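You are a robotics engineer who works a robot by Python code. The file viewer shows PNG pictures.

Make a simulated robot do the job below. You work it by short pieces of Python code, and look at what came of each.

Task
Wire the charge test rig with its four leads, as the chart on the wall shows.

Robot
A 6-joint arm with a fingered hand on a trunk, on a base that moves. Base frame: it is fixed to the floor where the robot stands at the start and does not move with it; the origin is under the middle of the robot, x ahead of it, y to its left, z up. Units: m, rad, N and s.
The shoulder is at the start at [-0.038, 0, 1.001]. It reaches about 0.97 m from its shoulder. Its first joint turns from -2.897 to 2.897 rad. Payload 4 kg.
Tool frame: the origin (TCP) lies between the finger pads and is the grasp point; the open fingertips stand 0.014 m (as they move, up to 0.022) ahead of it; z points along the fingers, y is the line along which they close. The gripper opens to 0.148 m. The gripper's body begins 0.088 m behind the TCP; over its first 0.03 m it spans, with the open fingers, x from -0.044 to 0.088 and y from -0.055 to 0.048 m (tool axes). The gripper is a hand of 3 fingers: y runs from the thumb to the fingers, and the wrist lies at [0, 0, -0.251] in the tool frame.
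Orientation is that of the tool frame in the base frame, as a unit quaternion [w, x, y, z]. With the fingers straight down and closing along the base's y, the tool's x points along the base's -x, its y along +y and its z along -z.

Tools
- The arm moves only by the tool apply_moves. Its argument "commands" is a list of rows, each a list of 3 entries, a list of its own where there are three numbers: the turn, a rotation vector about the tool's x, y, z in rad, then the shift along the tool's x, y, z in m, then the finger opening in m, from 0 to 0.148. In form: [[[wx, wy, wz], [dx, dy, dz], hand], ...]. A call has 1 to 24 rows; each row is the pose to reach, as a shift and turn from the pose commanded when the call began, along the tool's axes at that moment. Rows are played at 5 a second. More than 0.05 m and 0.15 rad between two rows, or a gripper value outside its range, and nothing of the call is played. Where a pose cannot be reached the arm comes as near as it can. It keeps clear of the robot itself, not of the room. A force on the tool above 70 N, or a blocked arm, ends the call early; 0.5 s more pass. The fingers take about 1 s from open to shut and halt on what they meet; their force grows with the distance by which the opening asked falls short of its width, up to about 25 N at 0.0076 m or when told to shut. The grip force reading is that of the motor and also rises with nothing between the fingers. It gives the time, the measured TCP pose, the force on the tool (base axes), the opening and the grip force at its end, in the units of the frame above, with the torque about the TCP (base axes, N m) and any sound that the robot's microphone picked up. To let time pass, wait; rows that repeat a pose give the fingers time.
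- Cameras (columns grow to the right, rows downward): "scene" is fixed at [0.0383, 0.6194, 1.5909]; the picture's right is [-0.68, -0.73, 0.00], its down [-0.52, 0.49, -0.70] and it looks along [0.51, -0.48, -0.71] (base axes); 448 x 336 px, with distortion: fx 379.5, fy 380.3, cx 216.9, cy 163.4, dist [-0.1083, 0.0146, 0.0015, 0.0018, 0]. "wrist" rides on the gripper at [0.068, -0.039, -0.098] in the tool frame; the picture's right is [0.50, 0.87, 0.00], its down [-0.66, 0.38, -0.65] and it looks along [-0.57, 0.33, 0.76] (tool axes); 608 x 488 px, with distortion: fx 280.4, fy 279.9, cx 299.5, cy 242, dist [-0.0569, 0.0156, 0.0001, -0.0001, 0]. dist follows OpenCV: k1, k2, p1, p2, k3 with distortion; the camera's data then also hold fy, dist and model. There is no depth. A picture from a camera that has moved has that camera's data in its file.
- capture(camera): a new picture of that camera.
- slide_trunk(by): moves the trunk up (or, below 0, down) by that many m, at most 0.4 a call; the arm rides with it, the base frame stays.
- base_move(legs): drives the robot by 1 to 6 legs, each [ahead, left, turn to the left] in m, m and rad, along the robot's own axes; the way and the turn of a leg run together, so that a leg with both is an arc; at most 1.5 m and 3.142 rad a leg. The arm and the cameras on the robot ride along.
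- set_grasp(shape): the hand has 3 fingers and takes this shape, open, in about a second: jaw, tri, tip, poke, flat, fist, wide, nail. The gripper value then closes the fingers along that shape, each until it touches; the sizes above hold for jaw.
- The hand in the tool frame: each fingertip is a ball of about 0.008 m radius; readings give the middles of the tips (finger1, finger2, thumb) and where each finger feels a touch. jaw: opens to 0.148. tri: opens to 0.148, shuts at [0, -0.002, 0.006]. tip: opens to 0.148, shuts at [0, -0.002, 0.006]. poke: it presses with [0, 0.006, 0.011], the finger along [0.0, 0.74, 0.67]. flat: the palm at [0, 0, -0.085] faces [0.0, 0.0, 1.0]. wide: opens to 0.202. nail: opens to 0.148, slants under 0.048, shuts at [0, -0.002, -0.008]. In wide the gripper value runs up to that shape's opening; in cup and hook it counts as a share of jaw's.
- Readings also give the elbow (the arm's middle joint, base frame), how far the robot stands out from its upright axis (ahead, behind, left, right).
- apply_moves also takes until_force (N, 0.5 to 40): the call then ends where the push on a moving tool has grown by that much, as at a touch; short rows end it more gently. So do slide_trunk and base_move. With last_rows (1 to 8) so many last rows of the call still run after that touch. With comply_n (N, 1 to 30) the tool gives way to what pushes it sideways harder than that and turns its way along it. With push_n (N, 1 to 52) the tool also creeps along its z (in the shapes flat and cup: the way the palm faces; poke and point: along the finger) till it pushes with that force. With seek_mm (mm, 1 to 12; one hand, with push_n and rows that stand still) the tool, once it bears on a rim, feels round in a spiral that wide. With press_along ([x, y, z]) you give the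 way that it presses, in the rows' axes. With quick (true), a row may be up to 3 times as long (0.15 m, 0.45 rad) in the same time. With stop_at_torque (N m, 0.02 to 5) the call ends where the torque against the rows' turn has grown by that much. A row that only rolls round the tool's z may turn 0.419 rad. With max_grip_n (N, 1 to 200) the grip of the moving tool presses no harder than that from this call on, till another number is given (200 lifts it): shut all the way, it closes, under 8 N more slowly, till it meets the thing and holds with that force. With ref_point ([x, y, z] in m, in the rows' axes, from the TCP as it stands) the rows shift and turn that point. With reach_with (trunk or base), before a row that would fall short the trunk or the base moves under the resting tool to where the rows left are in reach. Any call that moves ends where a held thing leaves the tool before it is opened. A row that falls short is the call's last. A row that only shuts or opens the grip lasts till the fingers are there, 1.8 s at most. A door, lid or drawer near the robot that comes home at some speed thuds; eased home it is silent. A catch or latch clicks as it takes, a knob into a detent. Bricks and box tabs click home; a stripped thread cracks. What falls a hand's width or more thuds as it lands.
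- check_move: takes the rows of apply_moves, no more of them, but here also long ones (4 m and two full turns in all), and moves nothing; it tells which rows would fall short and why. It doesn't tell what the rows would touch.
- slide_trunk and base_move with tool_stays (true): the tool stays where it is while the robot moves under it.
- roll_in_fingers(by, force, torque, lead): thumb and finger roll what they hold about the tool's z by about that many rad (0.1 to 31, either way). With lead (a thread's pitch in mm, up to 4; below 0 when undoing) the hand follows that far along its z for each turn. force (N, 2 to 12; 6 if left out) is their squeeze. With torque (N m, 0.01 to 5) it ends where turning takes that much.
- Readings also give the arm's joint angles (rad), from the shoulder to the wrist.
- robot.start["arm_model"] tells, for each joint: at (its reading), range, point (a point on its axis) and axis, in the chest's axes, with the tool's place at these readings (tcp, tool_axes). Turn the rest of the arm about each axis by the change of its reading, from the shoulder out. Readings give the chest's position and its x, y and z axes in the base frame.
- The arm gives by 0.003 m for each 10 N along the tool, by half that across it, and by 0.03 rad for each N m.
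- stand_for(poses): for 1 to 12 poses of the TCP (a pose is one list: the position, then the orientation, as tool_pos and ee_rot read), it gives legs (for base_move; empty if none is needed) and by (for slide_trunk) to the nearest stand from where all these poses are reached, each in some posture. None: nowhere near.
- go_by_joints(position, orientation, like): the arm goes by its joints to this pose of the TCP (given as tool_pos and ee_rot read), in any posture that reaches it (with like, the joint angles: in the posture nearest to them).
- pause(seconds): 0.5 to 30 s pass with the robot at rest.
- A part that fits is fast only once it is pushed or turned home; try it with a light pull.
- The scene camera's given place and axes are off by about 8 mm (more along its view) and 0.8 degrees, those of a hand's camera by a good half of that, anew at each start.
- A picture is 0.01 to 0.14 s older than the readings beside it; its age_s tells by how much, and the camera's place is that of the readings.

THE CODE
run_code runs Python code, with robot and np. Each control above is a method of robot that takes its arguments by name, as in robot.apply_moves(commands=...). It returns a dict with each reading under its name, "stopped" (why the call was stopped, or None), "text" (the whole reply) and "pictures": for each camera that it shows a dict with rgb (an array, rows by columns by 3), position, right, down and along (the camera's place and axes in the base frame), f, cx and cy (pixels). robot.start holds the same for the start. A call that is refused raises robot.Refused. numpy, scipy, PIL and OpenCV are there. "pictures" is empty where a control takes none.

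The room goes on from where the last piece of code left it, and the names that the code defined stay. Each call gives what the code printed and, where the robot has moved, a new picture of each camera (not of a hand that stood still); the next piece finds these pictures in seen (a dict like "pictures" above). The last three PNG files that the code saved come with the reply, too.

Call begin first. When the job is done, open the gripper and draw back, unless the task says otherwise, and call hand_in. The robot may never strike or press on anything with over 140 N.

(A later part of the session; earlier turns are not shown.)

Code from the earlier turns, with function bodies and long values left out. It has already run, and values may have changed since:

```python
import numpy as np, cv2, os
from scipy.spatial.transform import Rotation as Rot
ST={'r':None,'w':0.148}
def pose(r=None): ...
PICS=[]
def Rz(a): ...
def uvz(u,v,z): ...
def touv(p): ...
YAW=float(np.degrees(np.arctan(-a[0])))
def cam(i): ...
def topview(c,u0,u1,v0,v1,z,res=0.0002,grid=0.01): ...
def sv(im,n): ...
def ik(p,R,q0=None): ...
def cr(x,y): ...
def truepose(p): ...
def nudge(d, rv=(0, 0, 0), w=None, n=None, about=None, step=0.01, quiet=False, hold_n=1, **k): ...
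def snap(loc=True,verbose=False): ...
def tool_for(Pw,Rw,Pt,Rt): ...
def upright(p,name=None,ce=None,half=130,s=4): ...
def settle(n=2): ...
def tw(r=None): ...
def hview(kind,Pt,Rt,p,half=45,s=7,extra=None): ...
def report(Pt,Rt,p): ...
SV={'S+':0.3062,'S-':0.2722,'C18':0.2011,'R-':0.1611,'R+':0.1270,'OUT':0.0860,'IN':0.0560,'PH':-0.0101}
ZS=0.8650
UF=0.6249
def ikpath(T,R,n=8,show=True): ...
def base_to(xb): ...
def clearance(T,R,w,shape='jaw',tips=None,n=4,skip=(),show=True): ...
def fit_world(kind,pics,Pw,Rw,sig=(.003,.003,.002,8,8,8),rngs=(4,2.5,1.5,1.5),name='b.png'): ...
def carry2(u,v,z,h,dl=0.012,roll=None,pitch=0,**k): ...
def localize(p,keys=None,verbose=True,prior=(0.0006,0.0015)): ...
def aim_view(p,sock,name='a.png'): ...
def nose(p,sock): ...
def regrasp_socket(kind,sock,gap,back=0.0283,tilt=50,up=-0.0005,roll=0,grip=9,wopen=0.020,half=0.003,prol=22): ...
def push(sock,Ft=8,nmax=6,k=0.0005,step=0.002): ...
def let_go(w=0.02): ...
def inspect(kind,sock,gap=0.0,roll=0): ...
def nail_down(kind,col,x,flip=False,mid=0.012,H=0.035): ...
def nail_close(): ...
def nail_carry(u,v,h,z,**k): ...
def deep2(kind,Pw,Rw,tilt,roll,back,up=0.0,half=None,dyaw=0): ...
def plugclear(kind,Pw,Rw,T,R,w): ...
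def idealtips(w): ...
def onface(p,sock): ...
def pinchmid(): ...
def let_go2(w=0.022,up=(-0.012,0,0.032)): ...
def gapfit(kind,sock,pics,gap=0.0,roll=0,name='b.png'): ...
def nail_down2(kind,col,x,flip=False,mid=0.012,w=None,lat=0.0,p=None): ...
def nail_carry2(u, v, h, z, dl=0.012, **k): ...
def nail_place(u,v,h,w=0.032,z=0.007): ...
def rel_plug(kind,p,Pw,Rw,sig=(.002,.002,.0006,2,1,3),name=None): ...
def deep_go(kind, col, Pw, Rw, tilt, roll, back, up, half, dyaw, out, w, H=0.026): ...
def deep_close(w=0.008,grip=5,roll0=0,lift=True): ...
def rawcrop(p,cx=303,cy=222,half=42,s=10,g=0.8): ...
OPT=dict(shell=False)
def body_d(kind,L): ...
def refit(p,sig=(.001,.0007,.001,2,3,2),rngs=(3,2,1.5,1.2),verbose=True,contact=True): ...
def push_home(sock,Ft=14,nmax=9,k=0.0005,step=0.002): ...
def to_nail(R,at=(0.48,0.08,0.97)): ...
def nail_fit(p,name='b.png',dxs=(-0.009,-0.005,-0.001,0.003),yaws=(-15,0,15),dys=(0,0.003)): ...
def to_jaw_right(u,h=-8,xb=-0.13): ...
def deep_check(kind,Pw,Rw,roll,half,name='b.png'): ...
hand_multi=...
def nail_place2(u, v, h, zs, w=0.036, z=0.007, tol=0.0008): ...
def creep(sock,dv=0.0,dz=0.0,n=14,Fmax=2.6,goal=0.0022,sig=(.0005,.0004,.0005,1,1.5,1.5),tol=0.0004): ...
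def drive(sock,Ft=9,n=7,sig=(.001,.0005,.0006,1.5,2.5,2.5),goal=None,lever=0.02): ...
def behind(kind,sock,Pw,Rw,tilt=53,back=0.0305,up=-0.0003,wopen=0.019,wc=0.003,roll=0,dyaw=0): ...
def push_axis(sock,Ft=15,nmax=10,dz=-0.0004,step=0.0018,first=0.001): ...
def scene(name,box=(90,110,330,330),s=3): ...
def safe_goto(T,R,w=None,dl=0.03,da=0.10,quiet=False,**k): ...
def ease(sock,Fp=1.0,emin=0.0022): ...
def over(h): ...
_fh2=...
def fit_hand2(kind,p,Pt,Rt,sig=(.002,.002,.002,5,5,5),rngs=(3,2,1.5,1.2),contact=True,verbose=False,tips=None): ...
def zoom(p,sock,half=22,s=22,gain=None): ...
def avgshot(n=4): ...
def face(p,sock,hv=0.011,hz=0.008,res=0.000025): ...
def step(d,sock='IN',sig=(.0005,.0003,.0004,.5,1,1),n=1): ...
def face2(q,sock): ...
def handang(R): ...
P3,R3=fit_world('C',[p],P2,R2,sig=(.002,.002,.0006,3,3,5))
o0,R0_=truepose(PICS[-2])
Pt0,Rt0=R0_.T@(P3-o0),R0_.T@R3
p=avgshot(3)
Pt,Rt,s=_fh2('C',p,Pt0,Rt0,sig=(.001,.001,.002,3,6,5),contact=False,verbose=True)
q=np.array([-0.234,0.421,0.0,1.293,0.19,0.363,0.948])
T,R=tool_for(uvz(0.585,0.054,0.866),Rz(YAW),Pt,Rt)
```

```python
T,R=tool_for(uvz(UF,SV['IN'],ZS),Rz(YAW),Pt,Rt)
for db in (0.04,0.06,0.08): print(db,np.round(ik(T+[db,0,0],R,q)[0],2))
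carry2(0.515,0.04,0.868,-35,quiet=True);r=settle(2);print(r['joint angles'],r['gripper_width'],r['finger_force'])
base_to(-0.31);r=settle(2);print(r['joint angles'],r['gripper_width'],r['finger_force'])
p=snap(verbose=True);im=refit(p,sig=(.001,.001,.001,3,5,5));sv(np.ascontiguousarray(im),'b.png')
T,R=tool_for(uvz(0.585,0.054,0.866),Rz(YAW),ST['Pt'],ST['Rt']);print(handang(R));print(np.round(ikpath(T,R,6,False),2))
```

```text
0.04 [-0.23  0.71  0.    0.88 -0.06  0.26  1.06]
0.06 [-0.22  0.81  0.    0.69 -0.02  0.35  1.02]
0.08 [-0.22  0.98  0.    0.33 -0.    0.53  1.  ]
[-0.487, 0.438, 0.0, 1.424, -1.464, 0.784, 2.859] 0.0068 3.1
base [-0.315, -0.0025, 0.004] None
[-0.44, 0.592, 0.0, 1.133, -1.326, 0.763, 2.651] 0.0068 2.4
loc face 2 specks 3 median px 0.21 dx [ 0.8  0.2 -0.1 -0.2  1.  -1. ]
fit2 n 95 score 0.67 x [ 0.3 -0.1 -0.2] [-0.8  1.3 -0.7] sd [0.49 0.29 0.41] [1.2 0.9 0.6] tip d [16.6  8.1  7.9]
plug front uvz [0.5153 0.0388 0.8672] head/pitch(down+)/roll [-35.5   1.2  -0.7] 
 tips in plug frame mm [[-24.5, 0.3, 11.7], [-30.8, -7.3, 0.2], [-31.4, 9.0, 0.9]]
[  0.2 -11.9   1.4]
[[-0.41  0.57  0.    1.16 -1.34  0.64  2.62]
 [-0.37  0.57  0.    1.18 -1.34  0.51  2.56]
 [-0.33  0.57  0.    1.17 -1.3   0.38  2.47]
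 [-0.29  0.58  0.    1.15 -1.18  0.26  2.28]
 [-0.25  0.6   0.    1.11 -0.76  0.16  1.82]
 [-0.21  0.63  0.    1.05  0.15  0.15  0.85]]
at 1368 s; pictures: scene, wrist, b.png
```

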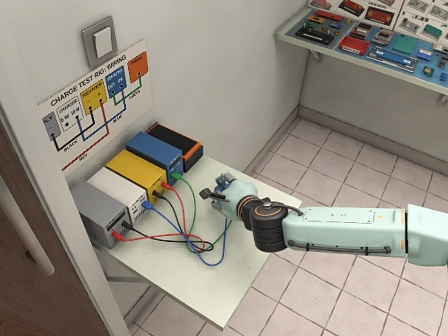

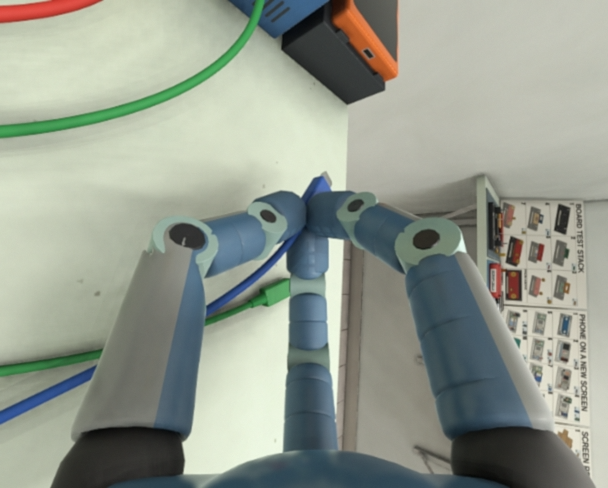

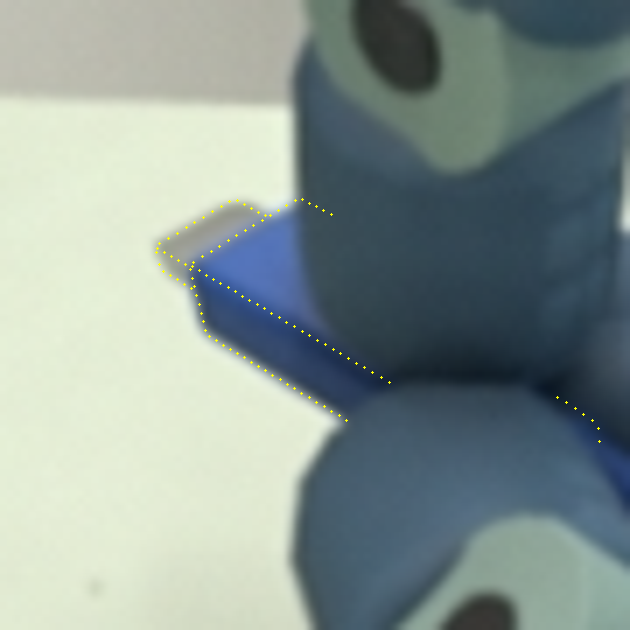

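```python
carry2(0.570,0.050,0.868,-12,quiet=True);r=settle(1);print(r['joint angles'])
carry2(0.592,0.055,0.866,0,quiet=True);r=settle(2);print(r['joint angles'])
p=avgshot(3);localize(p);im=refit(p,sig=(.0007,.0007,.0007,2,3,3));sv(np.ascontiguousarray(im),'b.png')
carry2(UF-0.0066-0.012,SV['IN'],ZS,0,dl=0.005,quiet=True);r=settle(2);print(r['joint angles'],np.round(touv(r['mean force']),1),r.get('touch'))
p=avgshot(3);localize(p);refit(p,sig=(.0005,.0005,.0005,1,2,2));aim_view(p,'IN')
```

```text
[-0.293, 0.6, 0.0, 1.103, -1.115, 0.271, 2.227]
[-0.216, 0.651, 0.0, 1.011, 0.12, 0.161, 0.88]
loc face 17 specks 1 median px 0.15 dx [-0.1  0.3 -0.   0.5 -0.4 -0.3]
fit2 n 96 score 0.57 x [-0.2 -0.2 -0.1] [ 0.2 -0.8 -0.6] sd [0.43 0.24 0.34] [1.2 0.9 0.6] tip d [17.  8.  8.]
plug front uvz [0.592  0.0566 0.8657] head/pitch(down+)/roll [-0.4 -0.9 -0.1] 
 tips in plug frame mm [[-25.4, 0.7, 12.3], [-30.5, -7.3, 0.5], [-31.3, 9.0, 1.2]]
[-0.211, 0.712, 0.0, 0.878, 0.117, 0.246, 0.885] [-0.1 -0.2  0. ] None
loc face 17 specks 1 median px 0.18 dx [ 0.5  0.2 -0.2 -0.2 -0.5 -0.6]
fit2 n 95 score 0.48 x [0.1 0.  0. ] [0.3 0.7 0.3] sd [0.36 0.2  0.29] [0.8 1.1 0.7] tip d [16.6  8.   8. ]
plug front uvz [0.6068 0.0553 0.8659] head/pitch(down+)/roll [0.2 0.6 0.4] 
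 tips in plug frame mm [[-25.7, 0.8, 12.1], [-30.7, -7.3, 0.3], [-31.4, 9.1, 0.9]]
nose gap/dv/dz mm [-11.52  -0.72   0.83]
at 1375 s; pictures: scene, wrist, b.png, a.png
```

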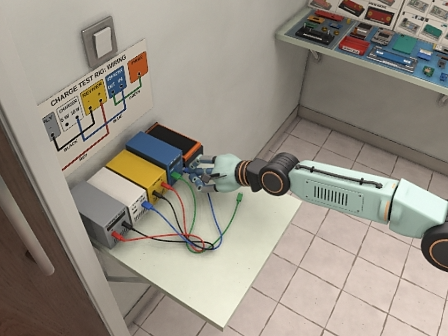

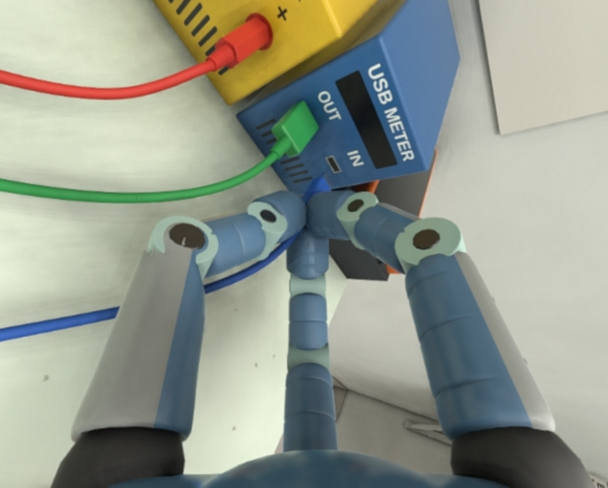

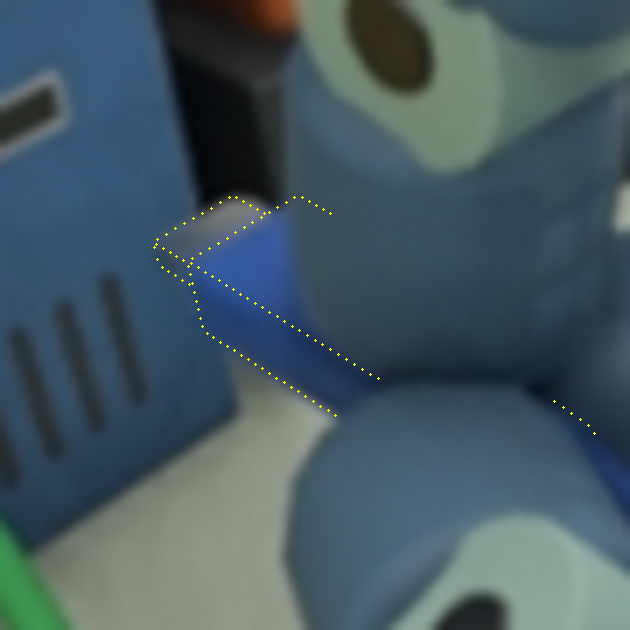

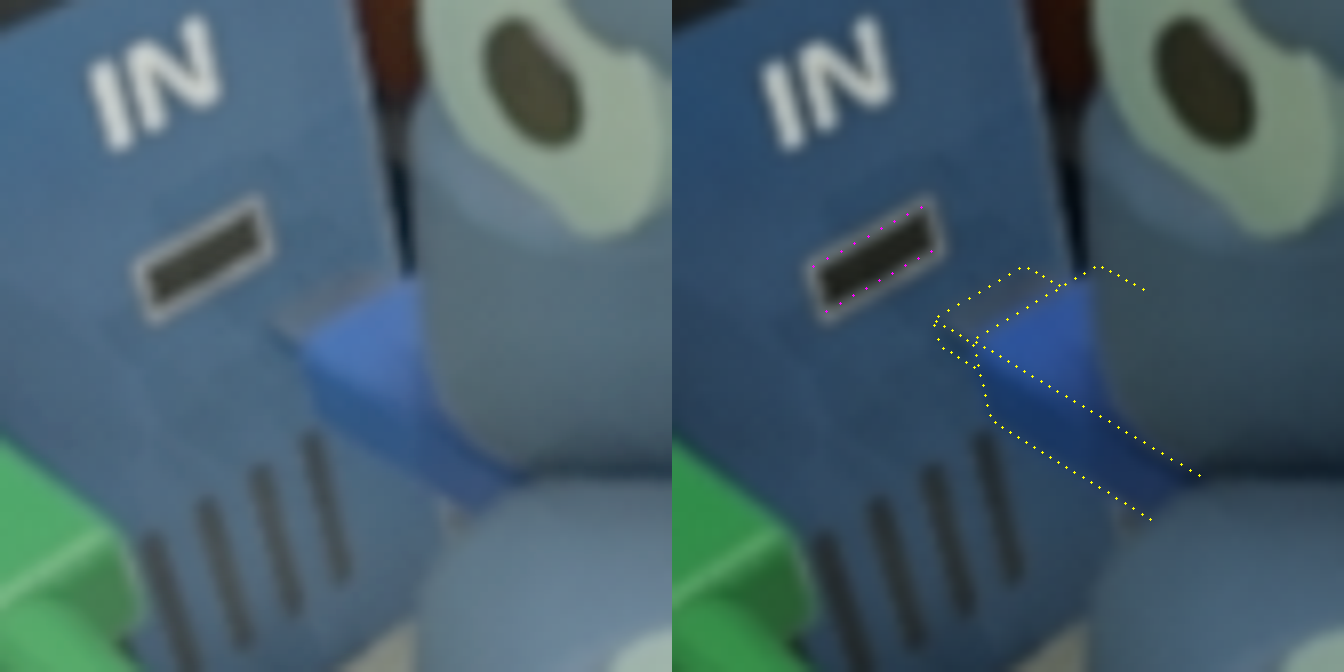

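```python
OPT['shell']=False
r=nudge((0.005,0.0007,-0.0005),n=3,hold_n=2,quiet=True)
p,ok=creep('IN',0.0002,0.0002,n=14,Fmax=1.8,tol=0.0005,sig=(.0003,.0002,.0002,.3,.5,.5));print(ok)
q=avgshot();sv(face(q,'IN'),'a.png');aim_view(q,'IN','b.png')
```

```text
d [ 1.2  0.  -0.7] F [-0.5  0.5 -0. ] nose [-6.34 -0.73  0.08] [0.3 0.7 0.4]
d [1.2 0.7 0.1] F [-0.1  0.1  0.1] nose [-4.6   0.39  0.1 ] [0.2 0.6 0.4]
d [ 0.8 -0.1  0.1] F [ 0.  -0.1  0.1] nose [-3.32  0.06 -0.07] [0.1 0.6 0.4]
d [0.8 0.1 0.1] F [-0.4  0.1 -0.2] nose [-1.97  0.82  0.18] [0.2 0.5 0.4]
d [ 1.2 -0.5  0. ] F [-0.3 -0.  -0.3] nose [-0.9   0.84 -0.41] [0.6 1.1 0.4]
d [ 0.1 -0.5  0.5] F [-0.9  0.2 -0.2] nose [-0.54  0.56 -0.74] [1.2 1.4 0.4]
d [-0.3 -0.3  0.8] F [-0.1  0.  -0.2] nose [-0.86  0.94 -0.18] [1.7 1.9 0.4]
d [ 0.1 -0.6  0.3] F [-0.2  0.1  0.4] nose [-1.51  0.25  0.03] [1.8 1.8 0.5]
d [ 0.8 -0.   0.1] F [-0.2  0.2 -0.4] nose [-1.46  0.16  1.07] [1.8 1.8 0.5]
d [ 0.7  0.  -0.7] F [-0.  -0.  -0.2] nose [-0.98 -0.55 -0.25] [2.  2.1 0.6]
d [0.2 0.6 0.4] F [-0.7 -0.1 -0. ] nose [-0.72 -0.08  0.44] [2.1 2.4 0.6]
d [ 0.8  0.1 -0.1] F [-1.  -0.2 -0.3] nose [-0.42  0.22  0.52] [1.9 2.5 0.6]
d [ 0.8 -0.  -0.2] F [-1.9 -0.3  0.2] nose [ 0.5  -0.09 -0.06] [1.9 2.5 0.6]
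blocked
False
nose gap/dv/dz mm [ 0.5  -0.09 -0.06]
at 1388 s; pictures: scene, wrist, a.png, b.png
```

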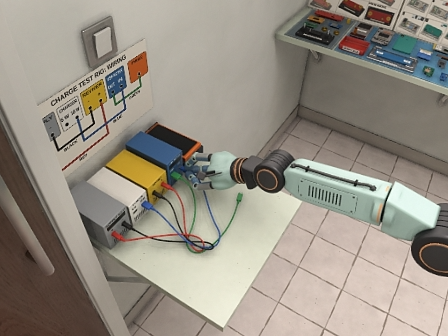

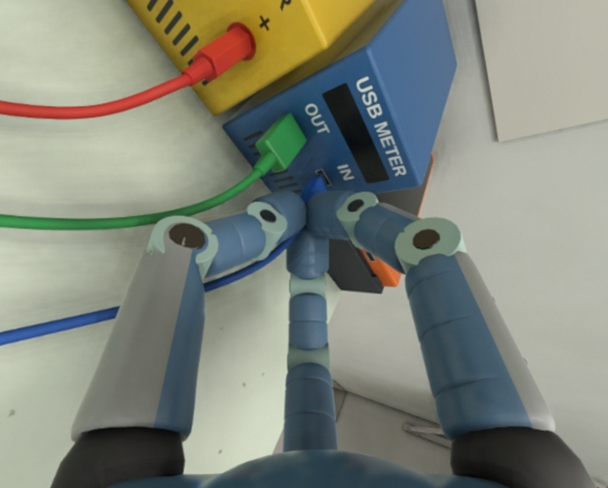

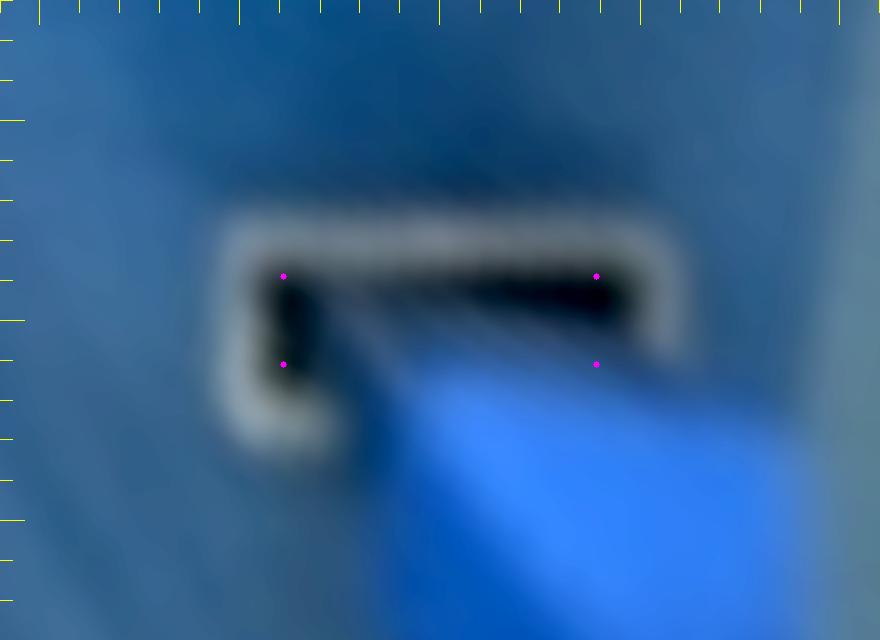

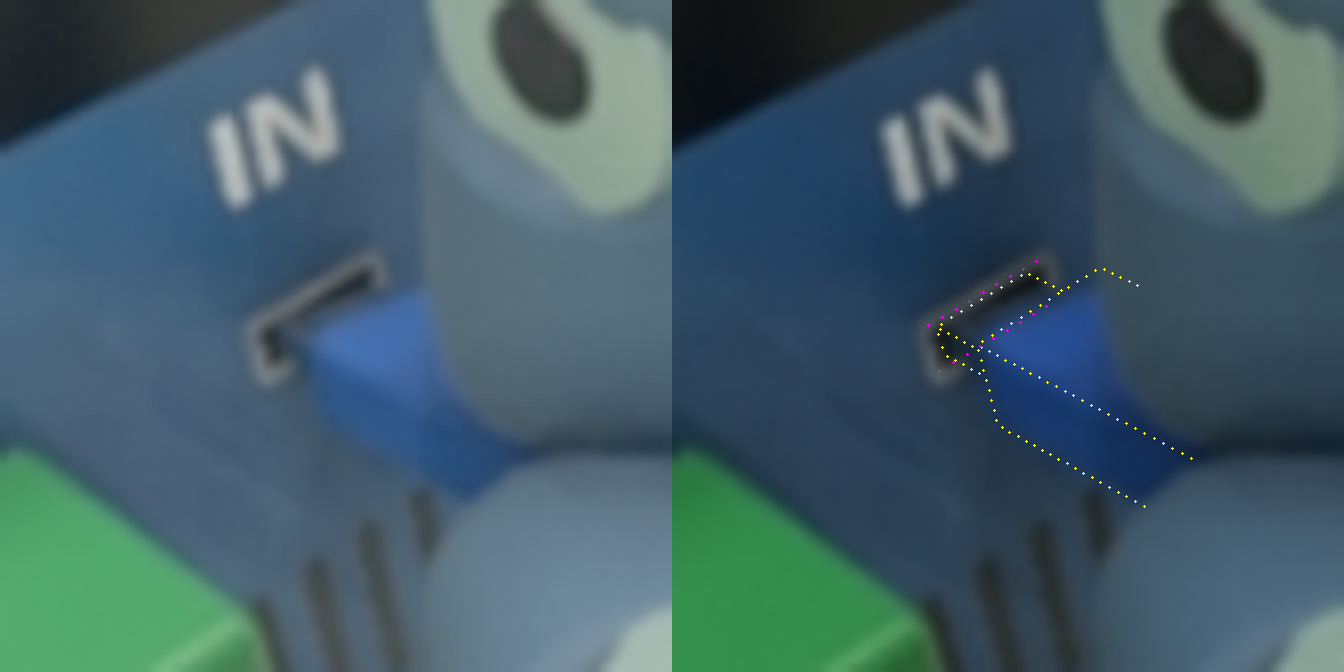

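```python
OPT['shell']=False
out=hand_multi(q,rolls=(0,8,16),dxs=(-0.001,),dzs=(-0.001,0),dys=(-0.0005,),yaws=(0,-4),top=3,sig=(.001,.001,.001,8,5,5))
print(np.round(nose(q,'IN')[0]*1000,1));sv(zoom(q,'IN',half=28,s=16),'a.png')
```

```text
0.61 plug front uvz [0.6182 0.0561 0.8656] head/pitch(down+)/roll [ 2.5  0.8 15.2] 
 tips in plug frame mm [[-24.6, 3.7, 12.6], [-31.3, -7.2, 3.9], [-30.0, 9.1, -0.4]]
0.61 plug front uvz [0.6186 0.0558 0.8652] head/pitch(down+)/roll [ 2.4  1.3 12.4] 
 tips in plug frame mm [[-25.1, 3.4, 12.9], [-31.7, -7.1, 3.6], [-30.4, 9.3, 0.1]]
0.61 plug front uvz [0.6183 0.0559 0.8654] head/pitch(down+)/roll [ 2.3  1.4 12.8] 
 tips in plug frame mm [[-24.9, 3.2, 12.7], [-31.5, -7.3, 3.4], [-30.2, 9.1, -0.1]]
[-0.1  0.4  0.5]
at 1388 s; pictures: b.png, a.png
```

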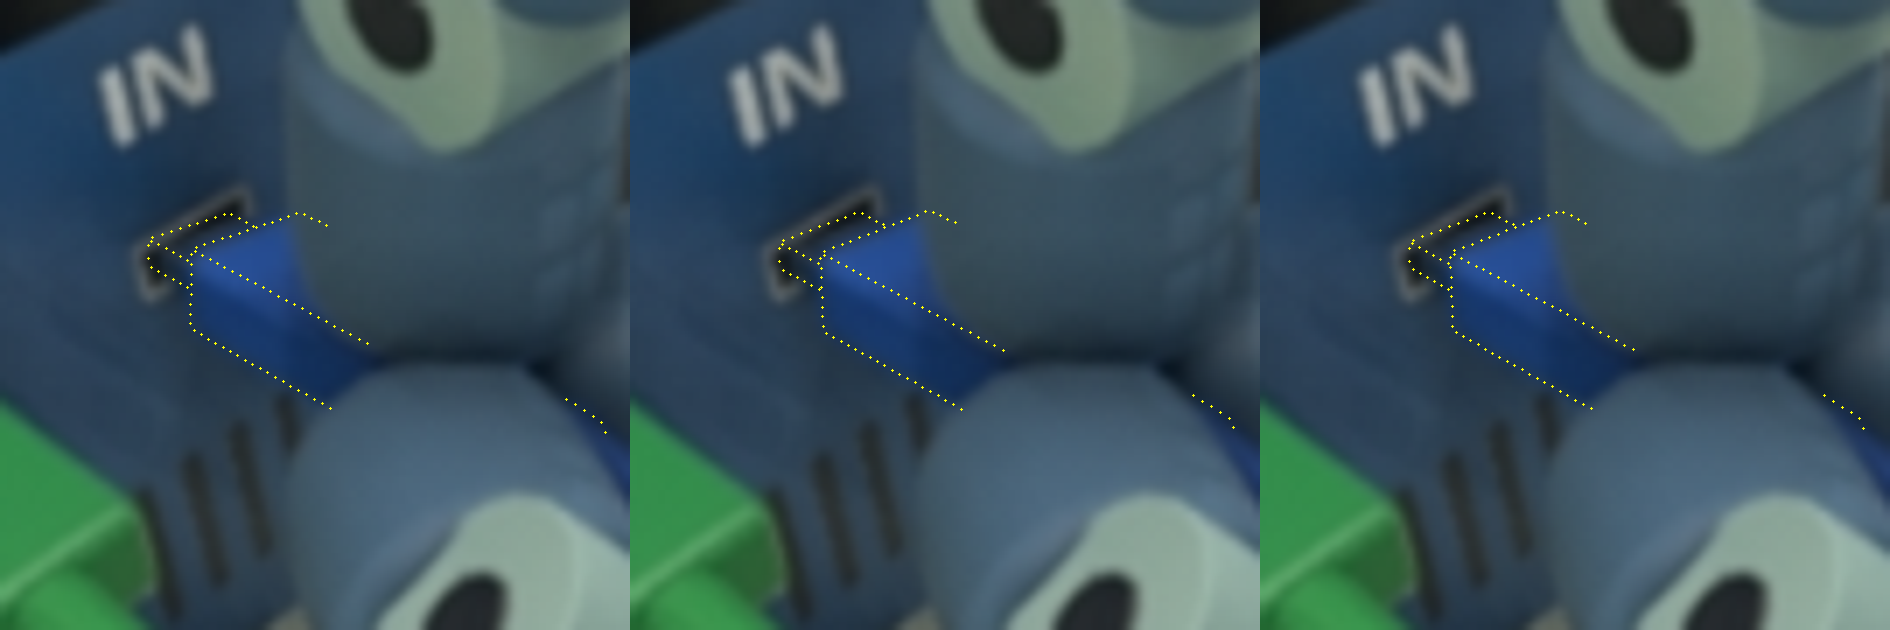

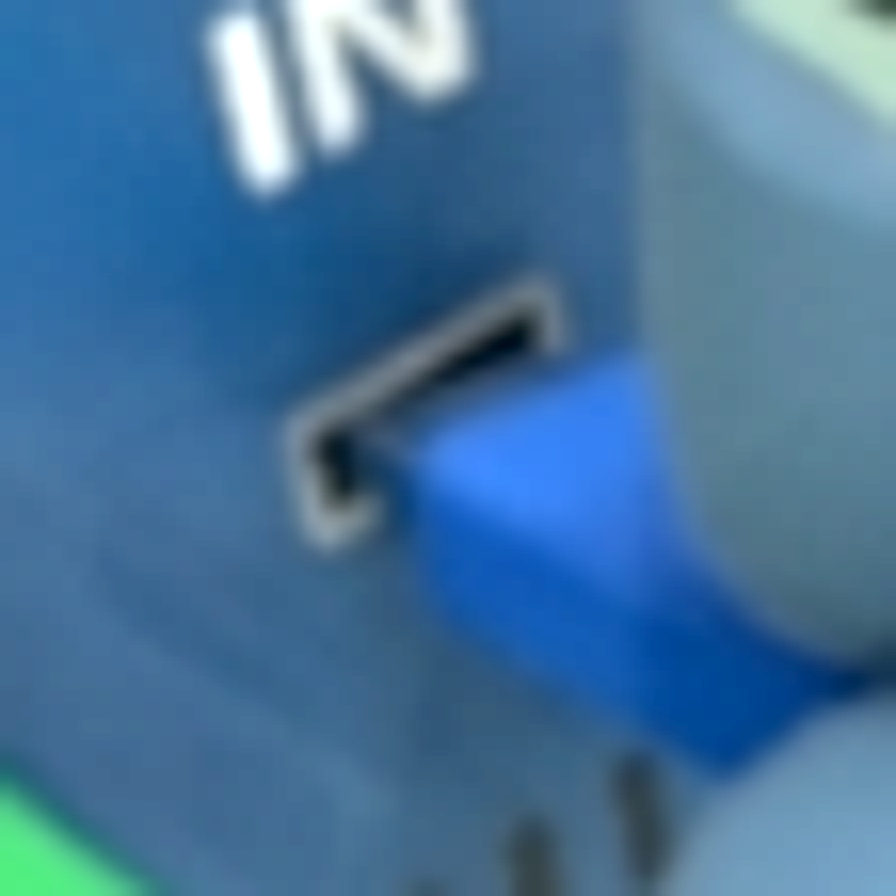

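```python
seq=PICS[-18:-4];ims=[]
for x in seq:
    if 'dx' not in x: localize(x,verbose=False)
    ims.append(cv2.resize(face(x,'IN',hv=0.012,hz=0.009),None,fx=0.35,fy=0.35,interpolation=cv2.INTER_AREA))
ims.append(ims[-1]*0)
sv(np.vstack([np.hstack(ims[i:i+5]) for i in(0,5,10)]),'a.png')
```

```text
at 1388 s; pictures: a.png
```

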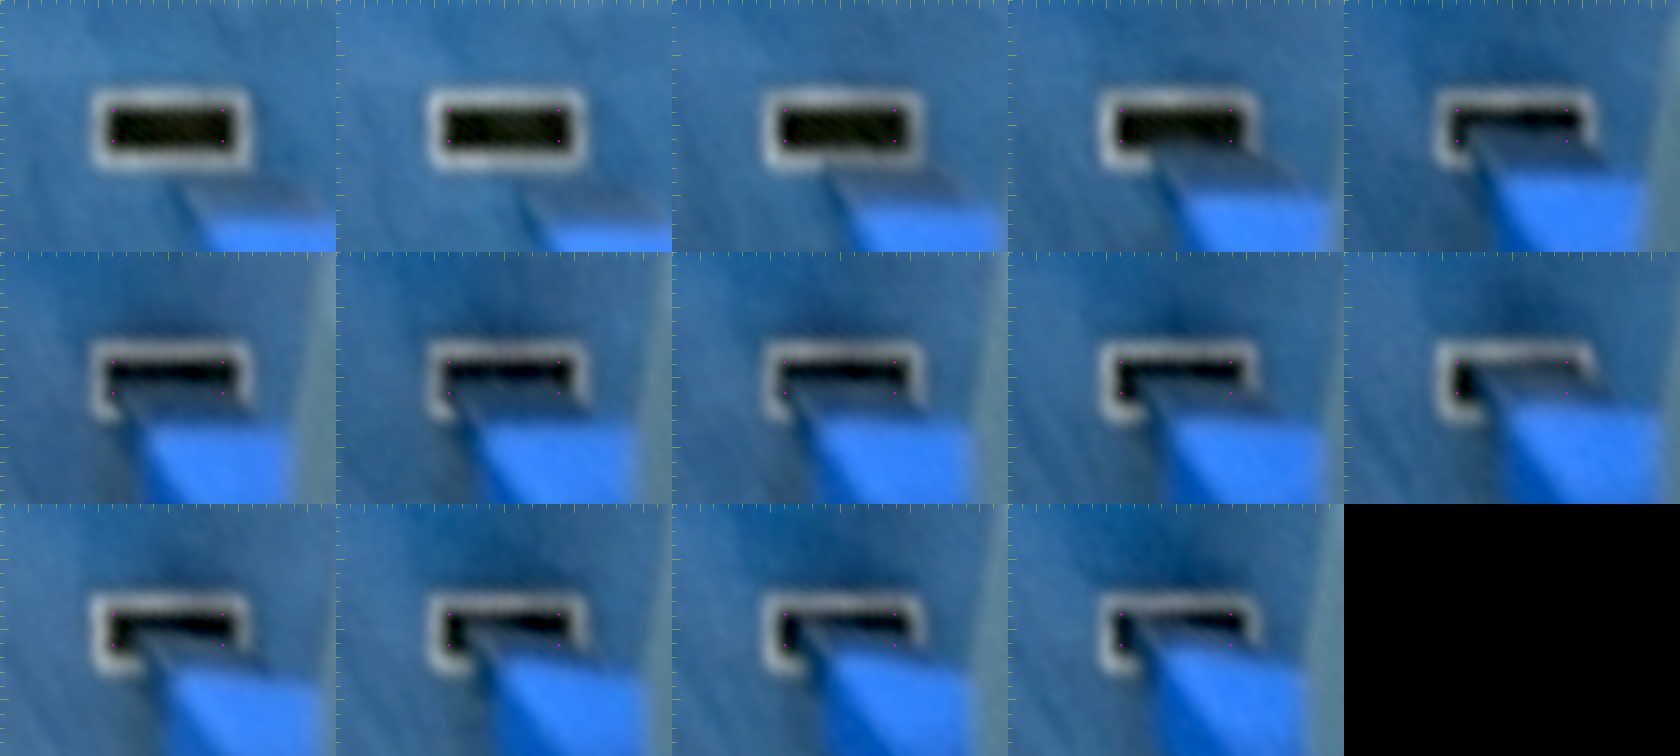

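```python
r=nudge((-0.006,0,0),n=4,hold_n=3,quiet=True);print(np.round(touv(r['mean force']),1),r['gripper_width'],r['finger_force']);tw()
q=avgshot(3);OPT['shell']=False
out=hand_multi(q,rolls=(-12,-6,0),dxs=(0,0.001),dzs=(0,),dys=(0,),yaws=(0,),top=3,sig=(.001,.001,.001,8,4,4))
print(np.round(nose(q,'IN')[0]*1000,1));sv(face(q,'IN',hv=0.016,hz=0.016,res=0.00004),'a.png')
```

```text
[0.  0.3 0. ] 0.0068 3.1
   tips z-ZT [58.5 47.3 47.5] f1-f2 gap 15.4 tool [[7.0, 3.6, 4.4], [-8.4, 4.7, 3.9], [0.2, -9.8, 4.8]]
0.64 plug front uvz [0.6145 0.0569 0.8662] head/pitch(down+)/roll [ 2.5  0.2 17. ] 
 tips in plug frame mm [[-24.5, 4.1, 12.4], [-31.3, -7.1, 4.2], [-30.0, 9.0, -0.6]]
0.63 plug front uvz [0.6147 0.0567 0.866 ] head/pitch(down+)/roll [ 2.3  0.6 14. ] 
 tips in plug frame mm [[-24.8, 3.5, 12.6], [-31.5, -7.2, 3.7], [-30.2, 9.2, -0.2]]
0.63 plug front uvz [0.6146 0.0568 0.8661] head/pitch(down+)/roll [ 2.4  0.3 15.6] 
 tips in plug frame mm [[-24.7, 3.8, 12.6], [-31.4, -7.1, 4.0], [-30.1, 9.1, -0.4]]
[-3.8  1.2  1.2]
at 1390 s; pictures: scene, wrist, b.png, a.png
```

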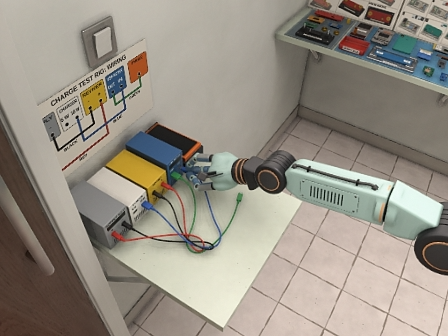

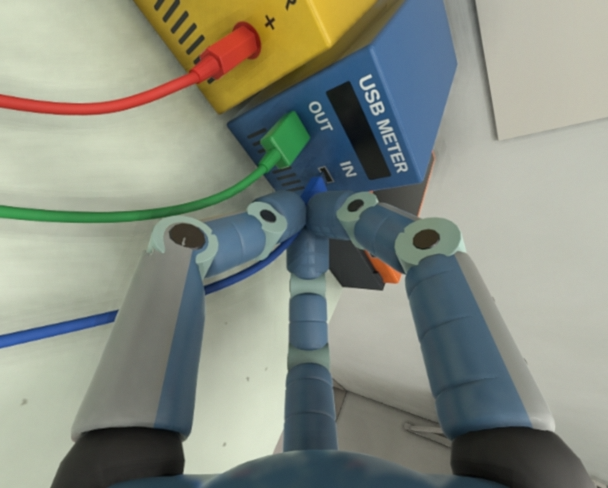

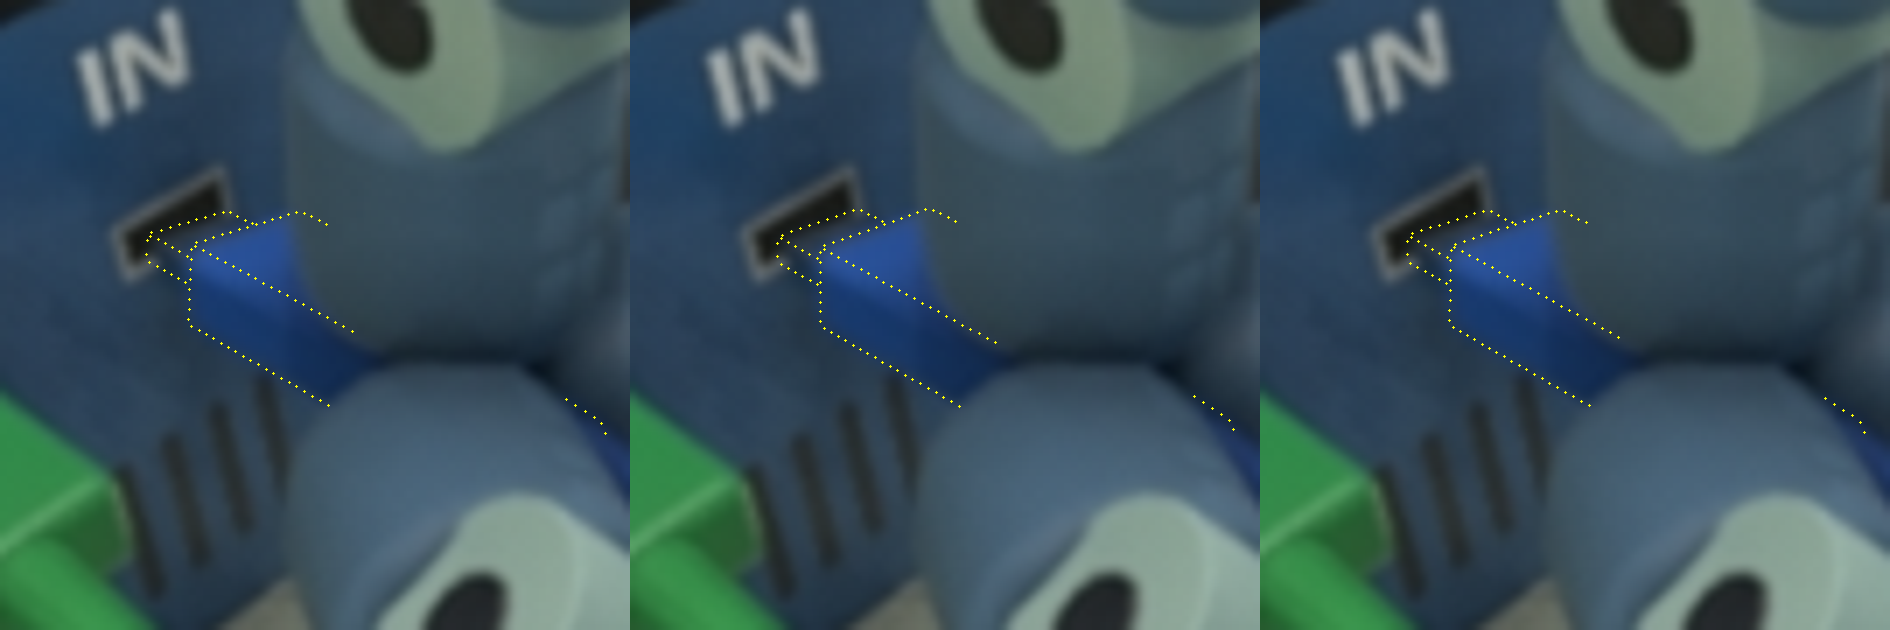

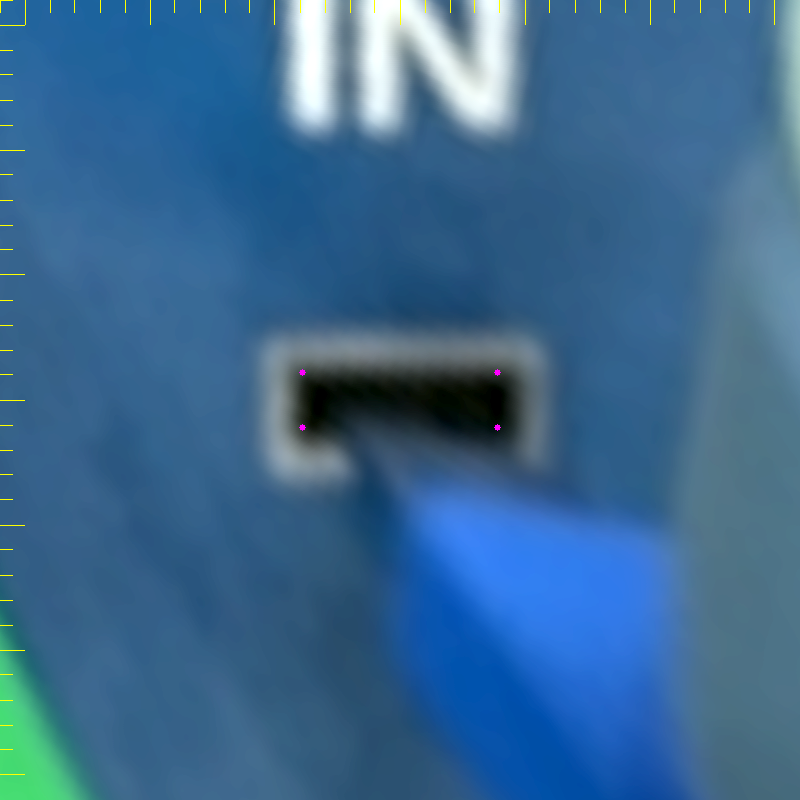

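```python
ST['Pt'],ST['Rt']=out[2][1:]
for gap in (0.012,0.0):
    T,R=tool_for(uvz(UF-gap,SV['IN'],ZS),Rz(YAW),ST['Pt'],ST['Rt']);print(handang(R));clearance(T,R,0.002,n=4);print(np.round(ikpath(T,R,3,False),2))
sv(topview(cam(q),0.45,0.63,0.0,0.16,ZS-0.01,res=0.0003),'a.png')
```

```text
[  1.6 -11.6 -14.6]
clear [('tailOUT', 'thdist', 10.7), ('plugOUT', 'thnail', 13.3), ('plugOUT', 'thdist', 14.0), ('tailOUT', 'thnail', 15.3)]
[[-0.24  0.75  0.    0.82 -0.18  0.27  1.11]
 [-0.26  0.75  0.    0.83 -0.48  0.27  1.33]
 [-0.28  0.75  0.    0.83 -0.75  0.3   1.52]]
[  1.6 -11.6 -14.6]
clear [('tailOUT', 'thdist', 5.1), ('tailOUT', 'thmid', 6.3), ('plugOUT', 'thdist', 6.9), ('plugOUT', 'thnail', 10.9)]
[[-0.24  0.77  0.    0.78 -0.17  0.29  1.1 ]
 [-0.26  0.79  0.    0.75 -0.43  0.31  1.27]
 [-0.28  0.81  0.    0.71 -0.64  0.34  1.4 ]]
at 1390 s; pictures: a.png
```

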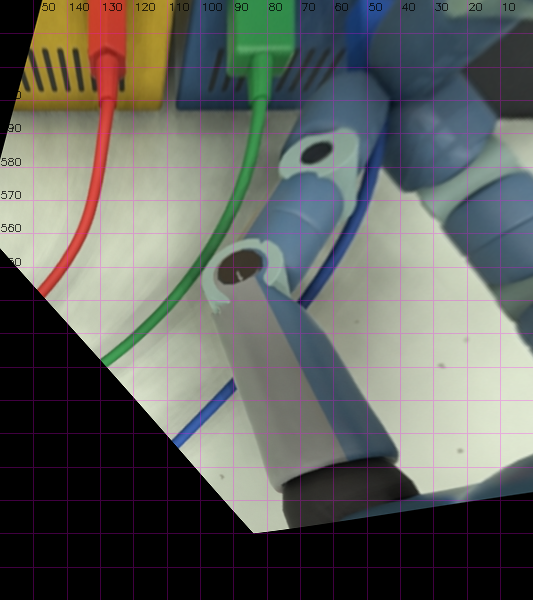

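```python
carry2(UF-0.0066-0.008,SV['IN'],ZS,0,dl=0.005,quiet=True);r=settle(3);print(r['joint angles'],np.round(touv(r['mean force']),1))
q=avgshot(3);localize(q);refit(q,sig=(.0005,.0005,.0005,4,2,2));aim_view(q,'IN','b.png');sv(face(q,'IN',hv=0.02,hz=0.016,res=0.00004),'a.png')
```

```text
[-0.279, 0.735, 0.0, 0.859, -0.754, 0.29, 1.529] [-0. -0. -0.]
loc face 17 specks 1 median px 0.19 dx [ 0.7 -0.6  0.3 -0.5 -0.8 -0.9]
fit2 n 63 score 0.53 x [-0. -0. -0.] [-2.4 -0.1 -0.3] sd [0.38 0.25 0.23] [1.6 1.1 1. ] tip d [17.1  8.   8. ]
plug front uvz [0.6102 0.0552 0.8651] head/pitch(down+)/roll [-0.2  0.1 -2.2] 
 tips in plug frame mm [[-24.6, 3.3, 12.8], [-31.3, -7.3, 3.8], [-30.1, 9.1, 0.0]]
nose gap/dv/dz mm [-8.12 -0.84  0.06]
at 1392 s; pictures: scene, wrist, b.png, a.png
```

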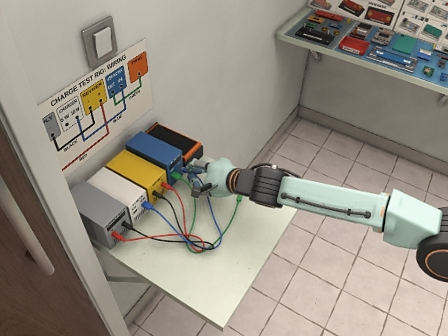

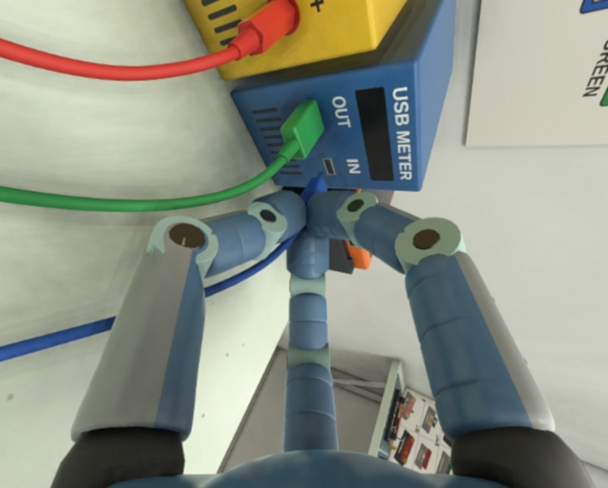

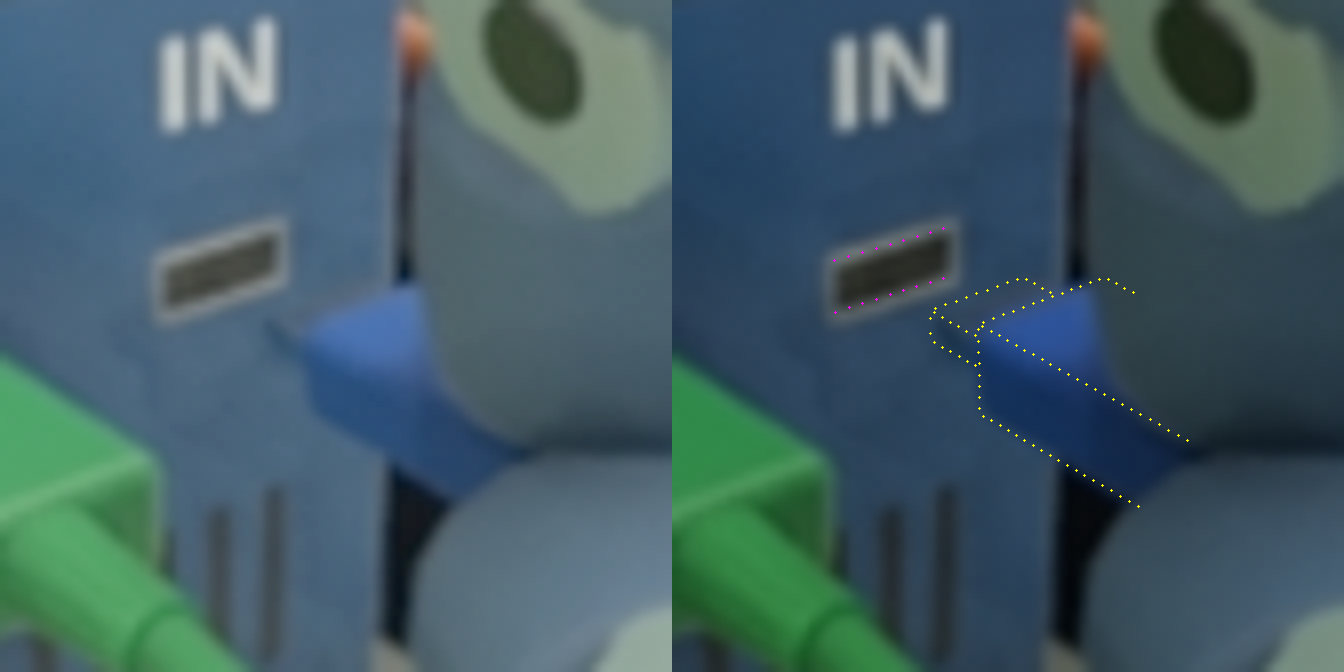

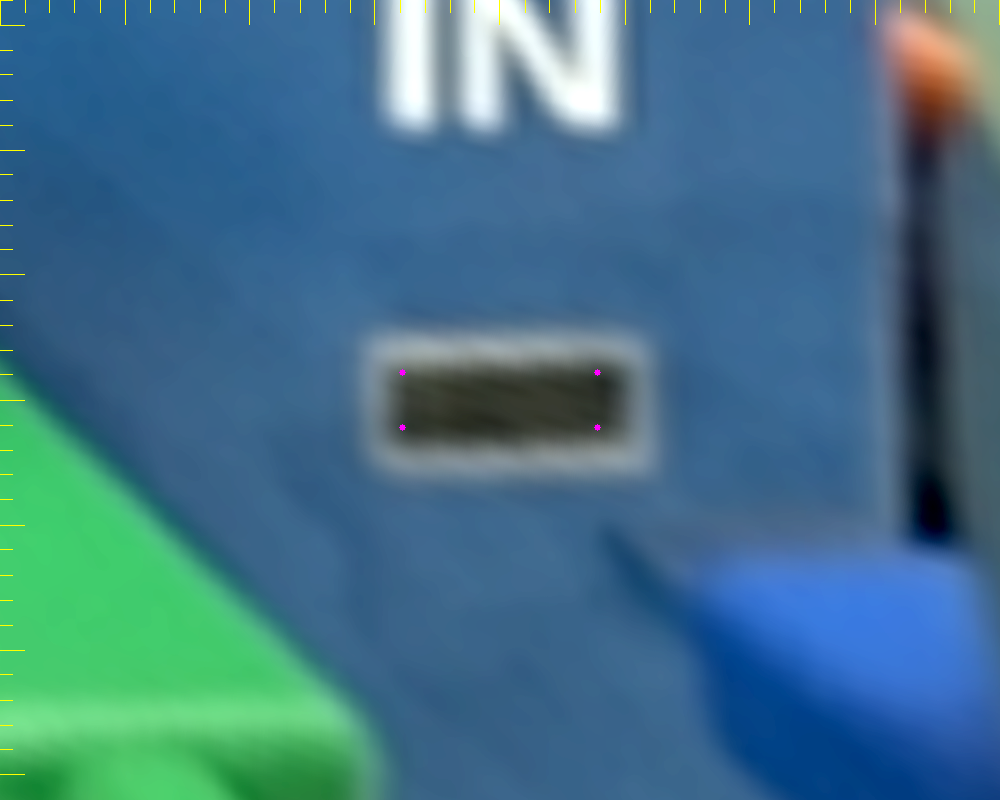

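```python
def meas(sock,sig=(.0002,.0002,.0002,1,.7,.7)):
    q=avgshot(2);refit(q,sig=sig,verbose=False);e,N,Rw,o=nose(q,sock);return q,e,Rot.from_matrix(Rz(YAW).T@Rw).as_euler('ZYX',degrees=True),N+pose()[0]-o
def fstep(d,sock,rv=(0,0,0),about=None,sig=(.0002,.0002,.0002,1,.7,.7),**k):
    r=nudge(d,rv,about=about,n=max(2,int(np.linalg.norm(d)/0.001)),hold_n=3,quiet=True,**k);F=touv(r['mean force']);q,e,a,N=meas(sock,sig)
    print('d',np.round(np.array(d)*1000,1),'F',np.round(F,1),'nose',np.round(e*1000,2),np.round(a,1),'ff',r['finger_force'],r['gripper_width'],[l for l in r['text'].split('\n') if 'hear' in l]);return q,e,a,N,F
def small(q,sock,f=0.45): return cv2.resize(face(q,sock,hv=0.012,hz=0.009),None,fx=f,fy=f,interpolation=cv2.INTER_AREA)
q,e,a,N=meas('IN');goal=np.array([0.0004,0.0002]);ims=[]
q,e,a,N,F=fstep((0.003,goal[0]-e[1],goal[1]-e[2]),'IN',rv=(2,0,0),about=N);ims.append(small(q,'IN'))
q,e,a,N,F=fstep((min(0.003,-0.0026-e[0]),0.8*(goal[0]-e[1]),0.8*(goal[1]-e[2])),'IN');ims.append(small(q,'IN'))
q,e,a,N,F=fstep((max(0.0005,-0.0014-e[0]),0.6*(goal[0]-e[1]),0.6*(goal[1]-e[2])),'IN');ims.append(small(q,'IN'))
sv(np.hstack(ims),'a.png')
```

```text
d [3.  1.3 0.1] F [ 0.1 -0.2 -0. ] nose [-5.54  0.13  0.41] [-0.4 -0.3 -0.5] ff 3.2 0.0068 []
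d [ 2.9  0.2 -0.2] F [-0.1  0.1 -0. ] nose [-1.86  0.76  0.39] [-0.4 -0.5 -0.3] ff 3.3 0.0068 []
d [ 0.5 -0.2 -0.1] F [-0.1  0.1 -0.1] nose [-1.79  0.81  0.46] [-0.3 -0.5 -0.1] ff 2.5 0.0068 []
at 1396 s; pictures: scene, wrist, a.png
```

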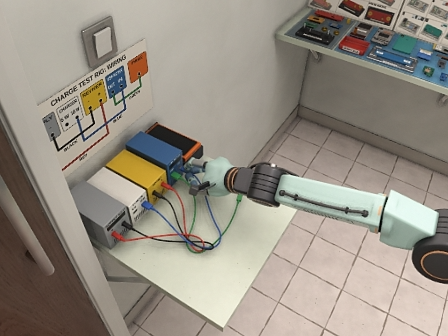

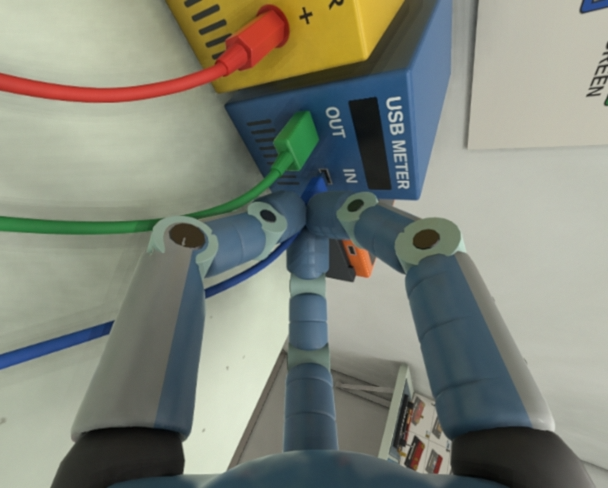

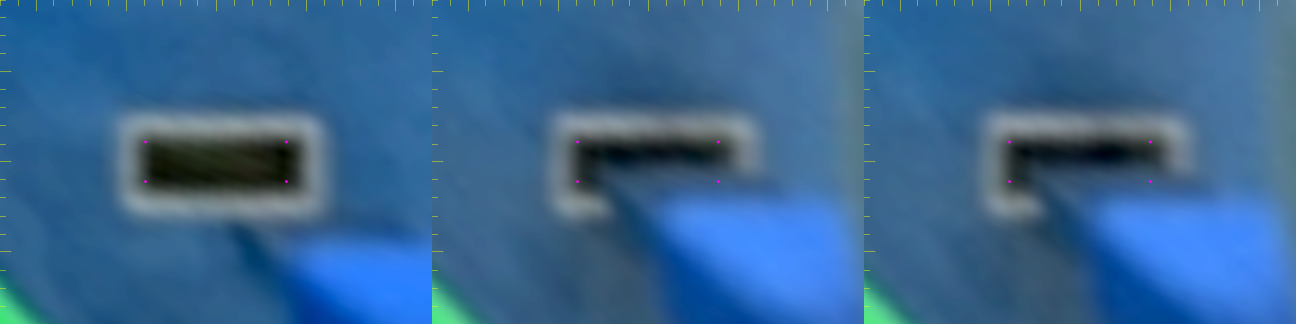

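```python
ims=[]
for i in range(4):
    q,e,a,N,F=fstep((0.0011,0,0),'IN',sig=(.0004,.0003,.0003,2,1,1));ims.append(small(q,'IN'))
    if F[0]<-1.3: break
sv(np.hstack(ims),'a.png')
```

```text
d [1.1 0.  0. ] F [-1.   0.5 -0.2] nose [-0.97  0.45  0.26] [0.1 0.2 0.9] ff 2.5 0.0068 []
d [1.1 0.  0. ] F [-1.7 -0.   0. ] nose [ 0.27  0.37 -0.01] [0.1 0.1 1.2] ff 3.4 0.0068 []
at 1398 s; pictures: scene, wrist, a.png
```

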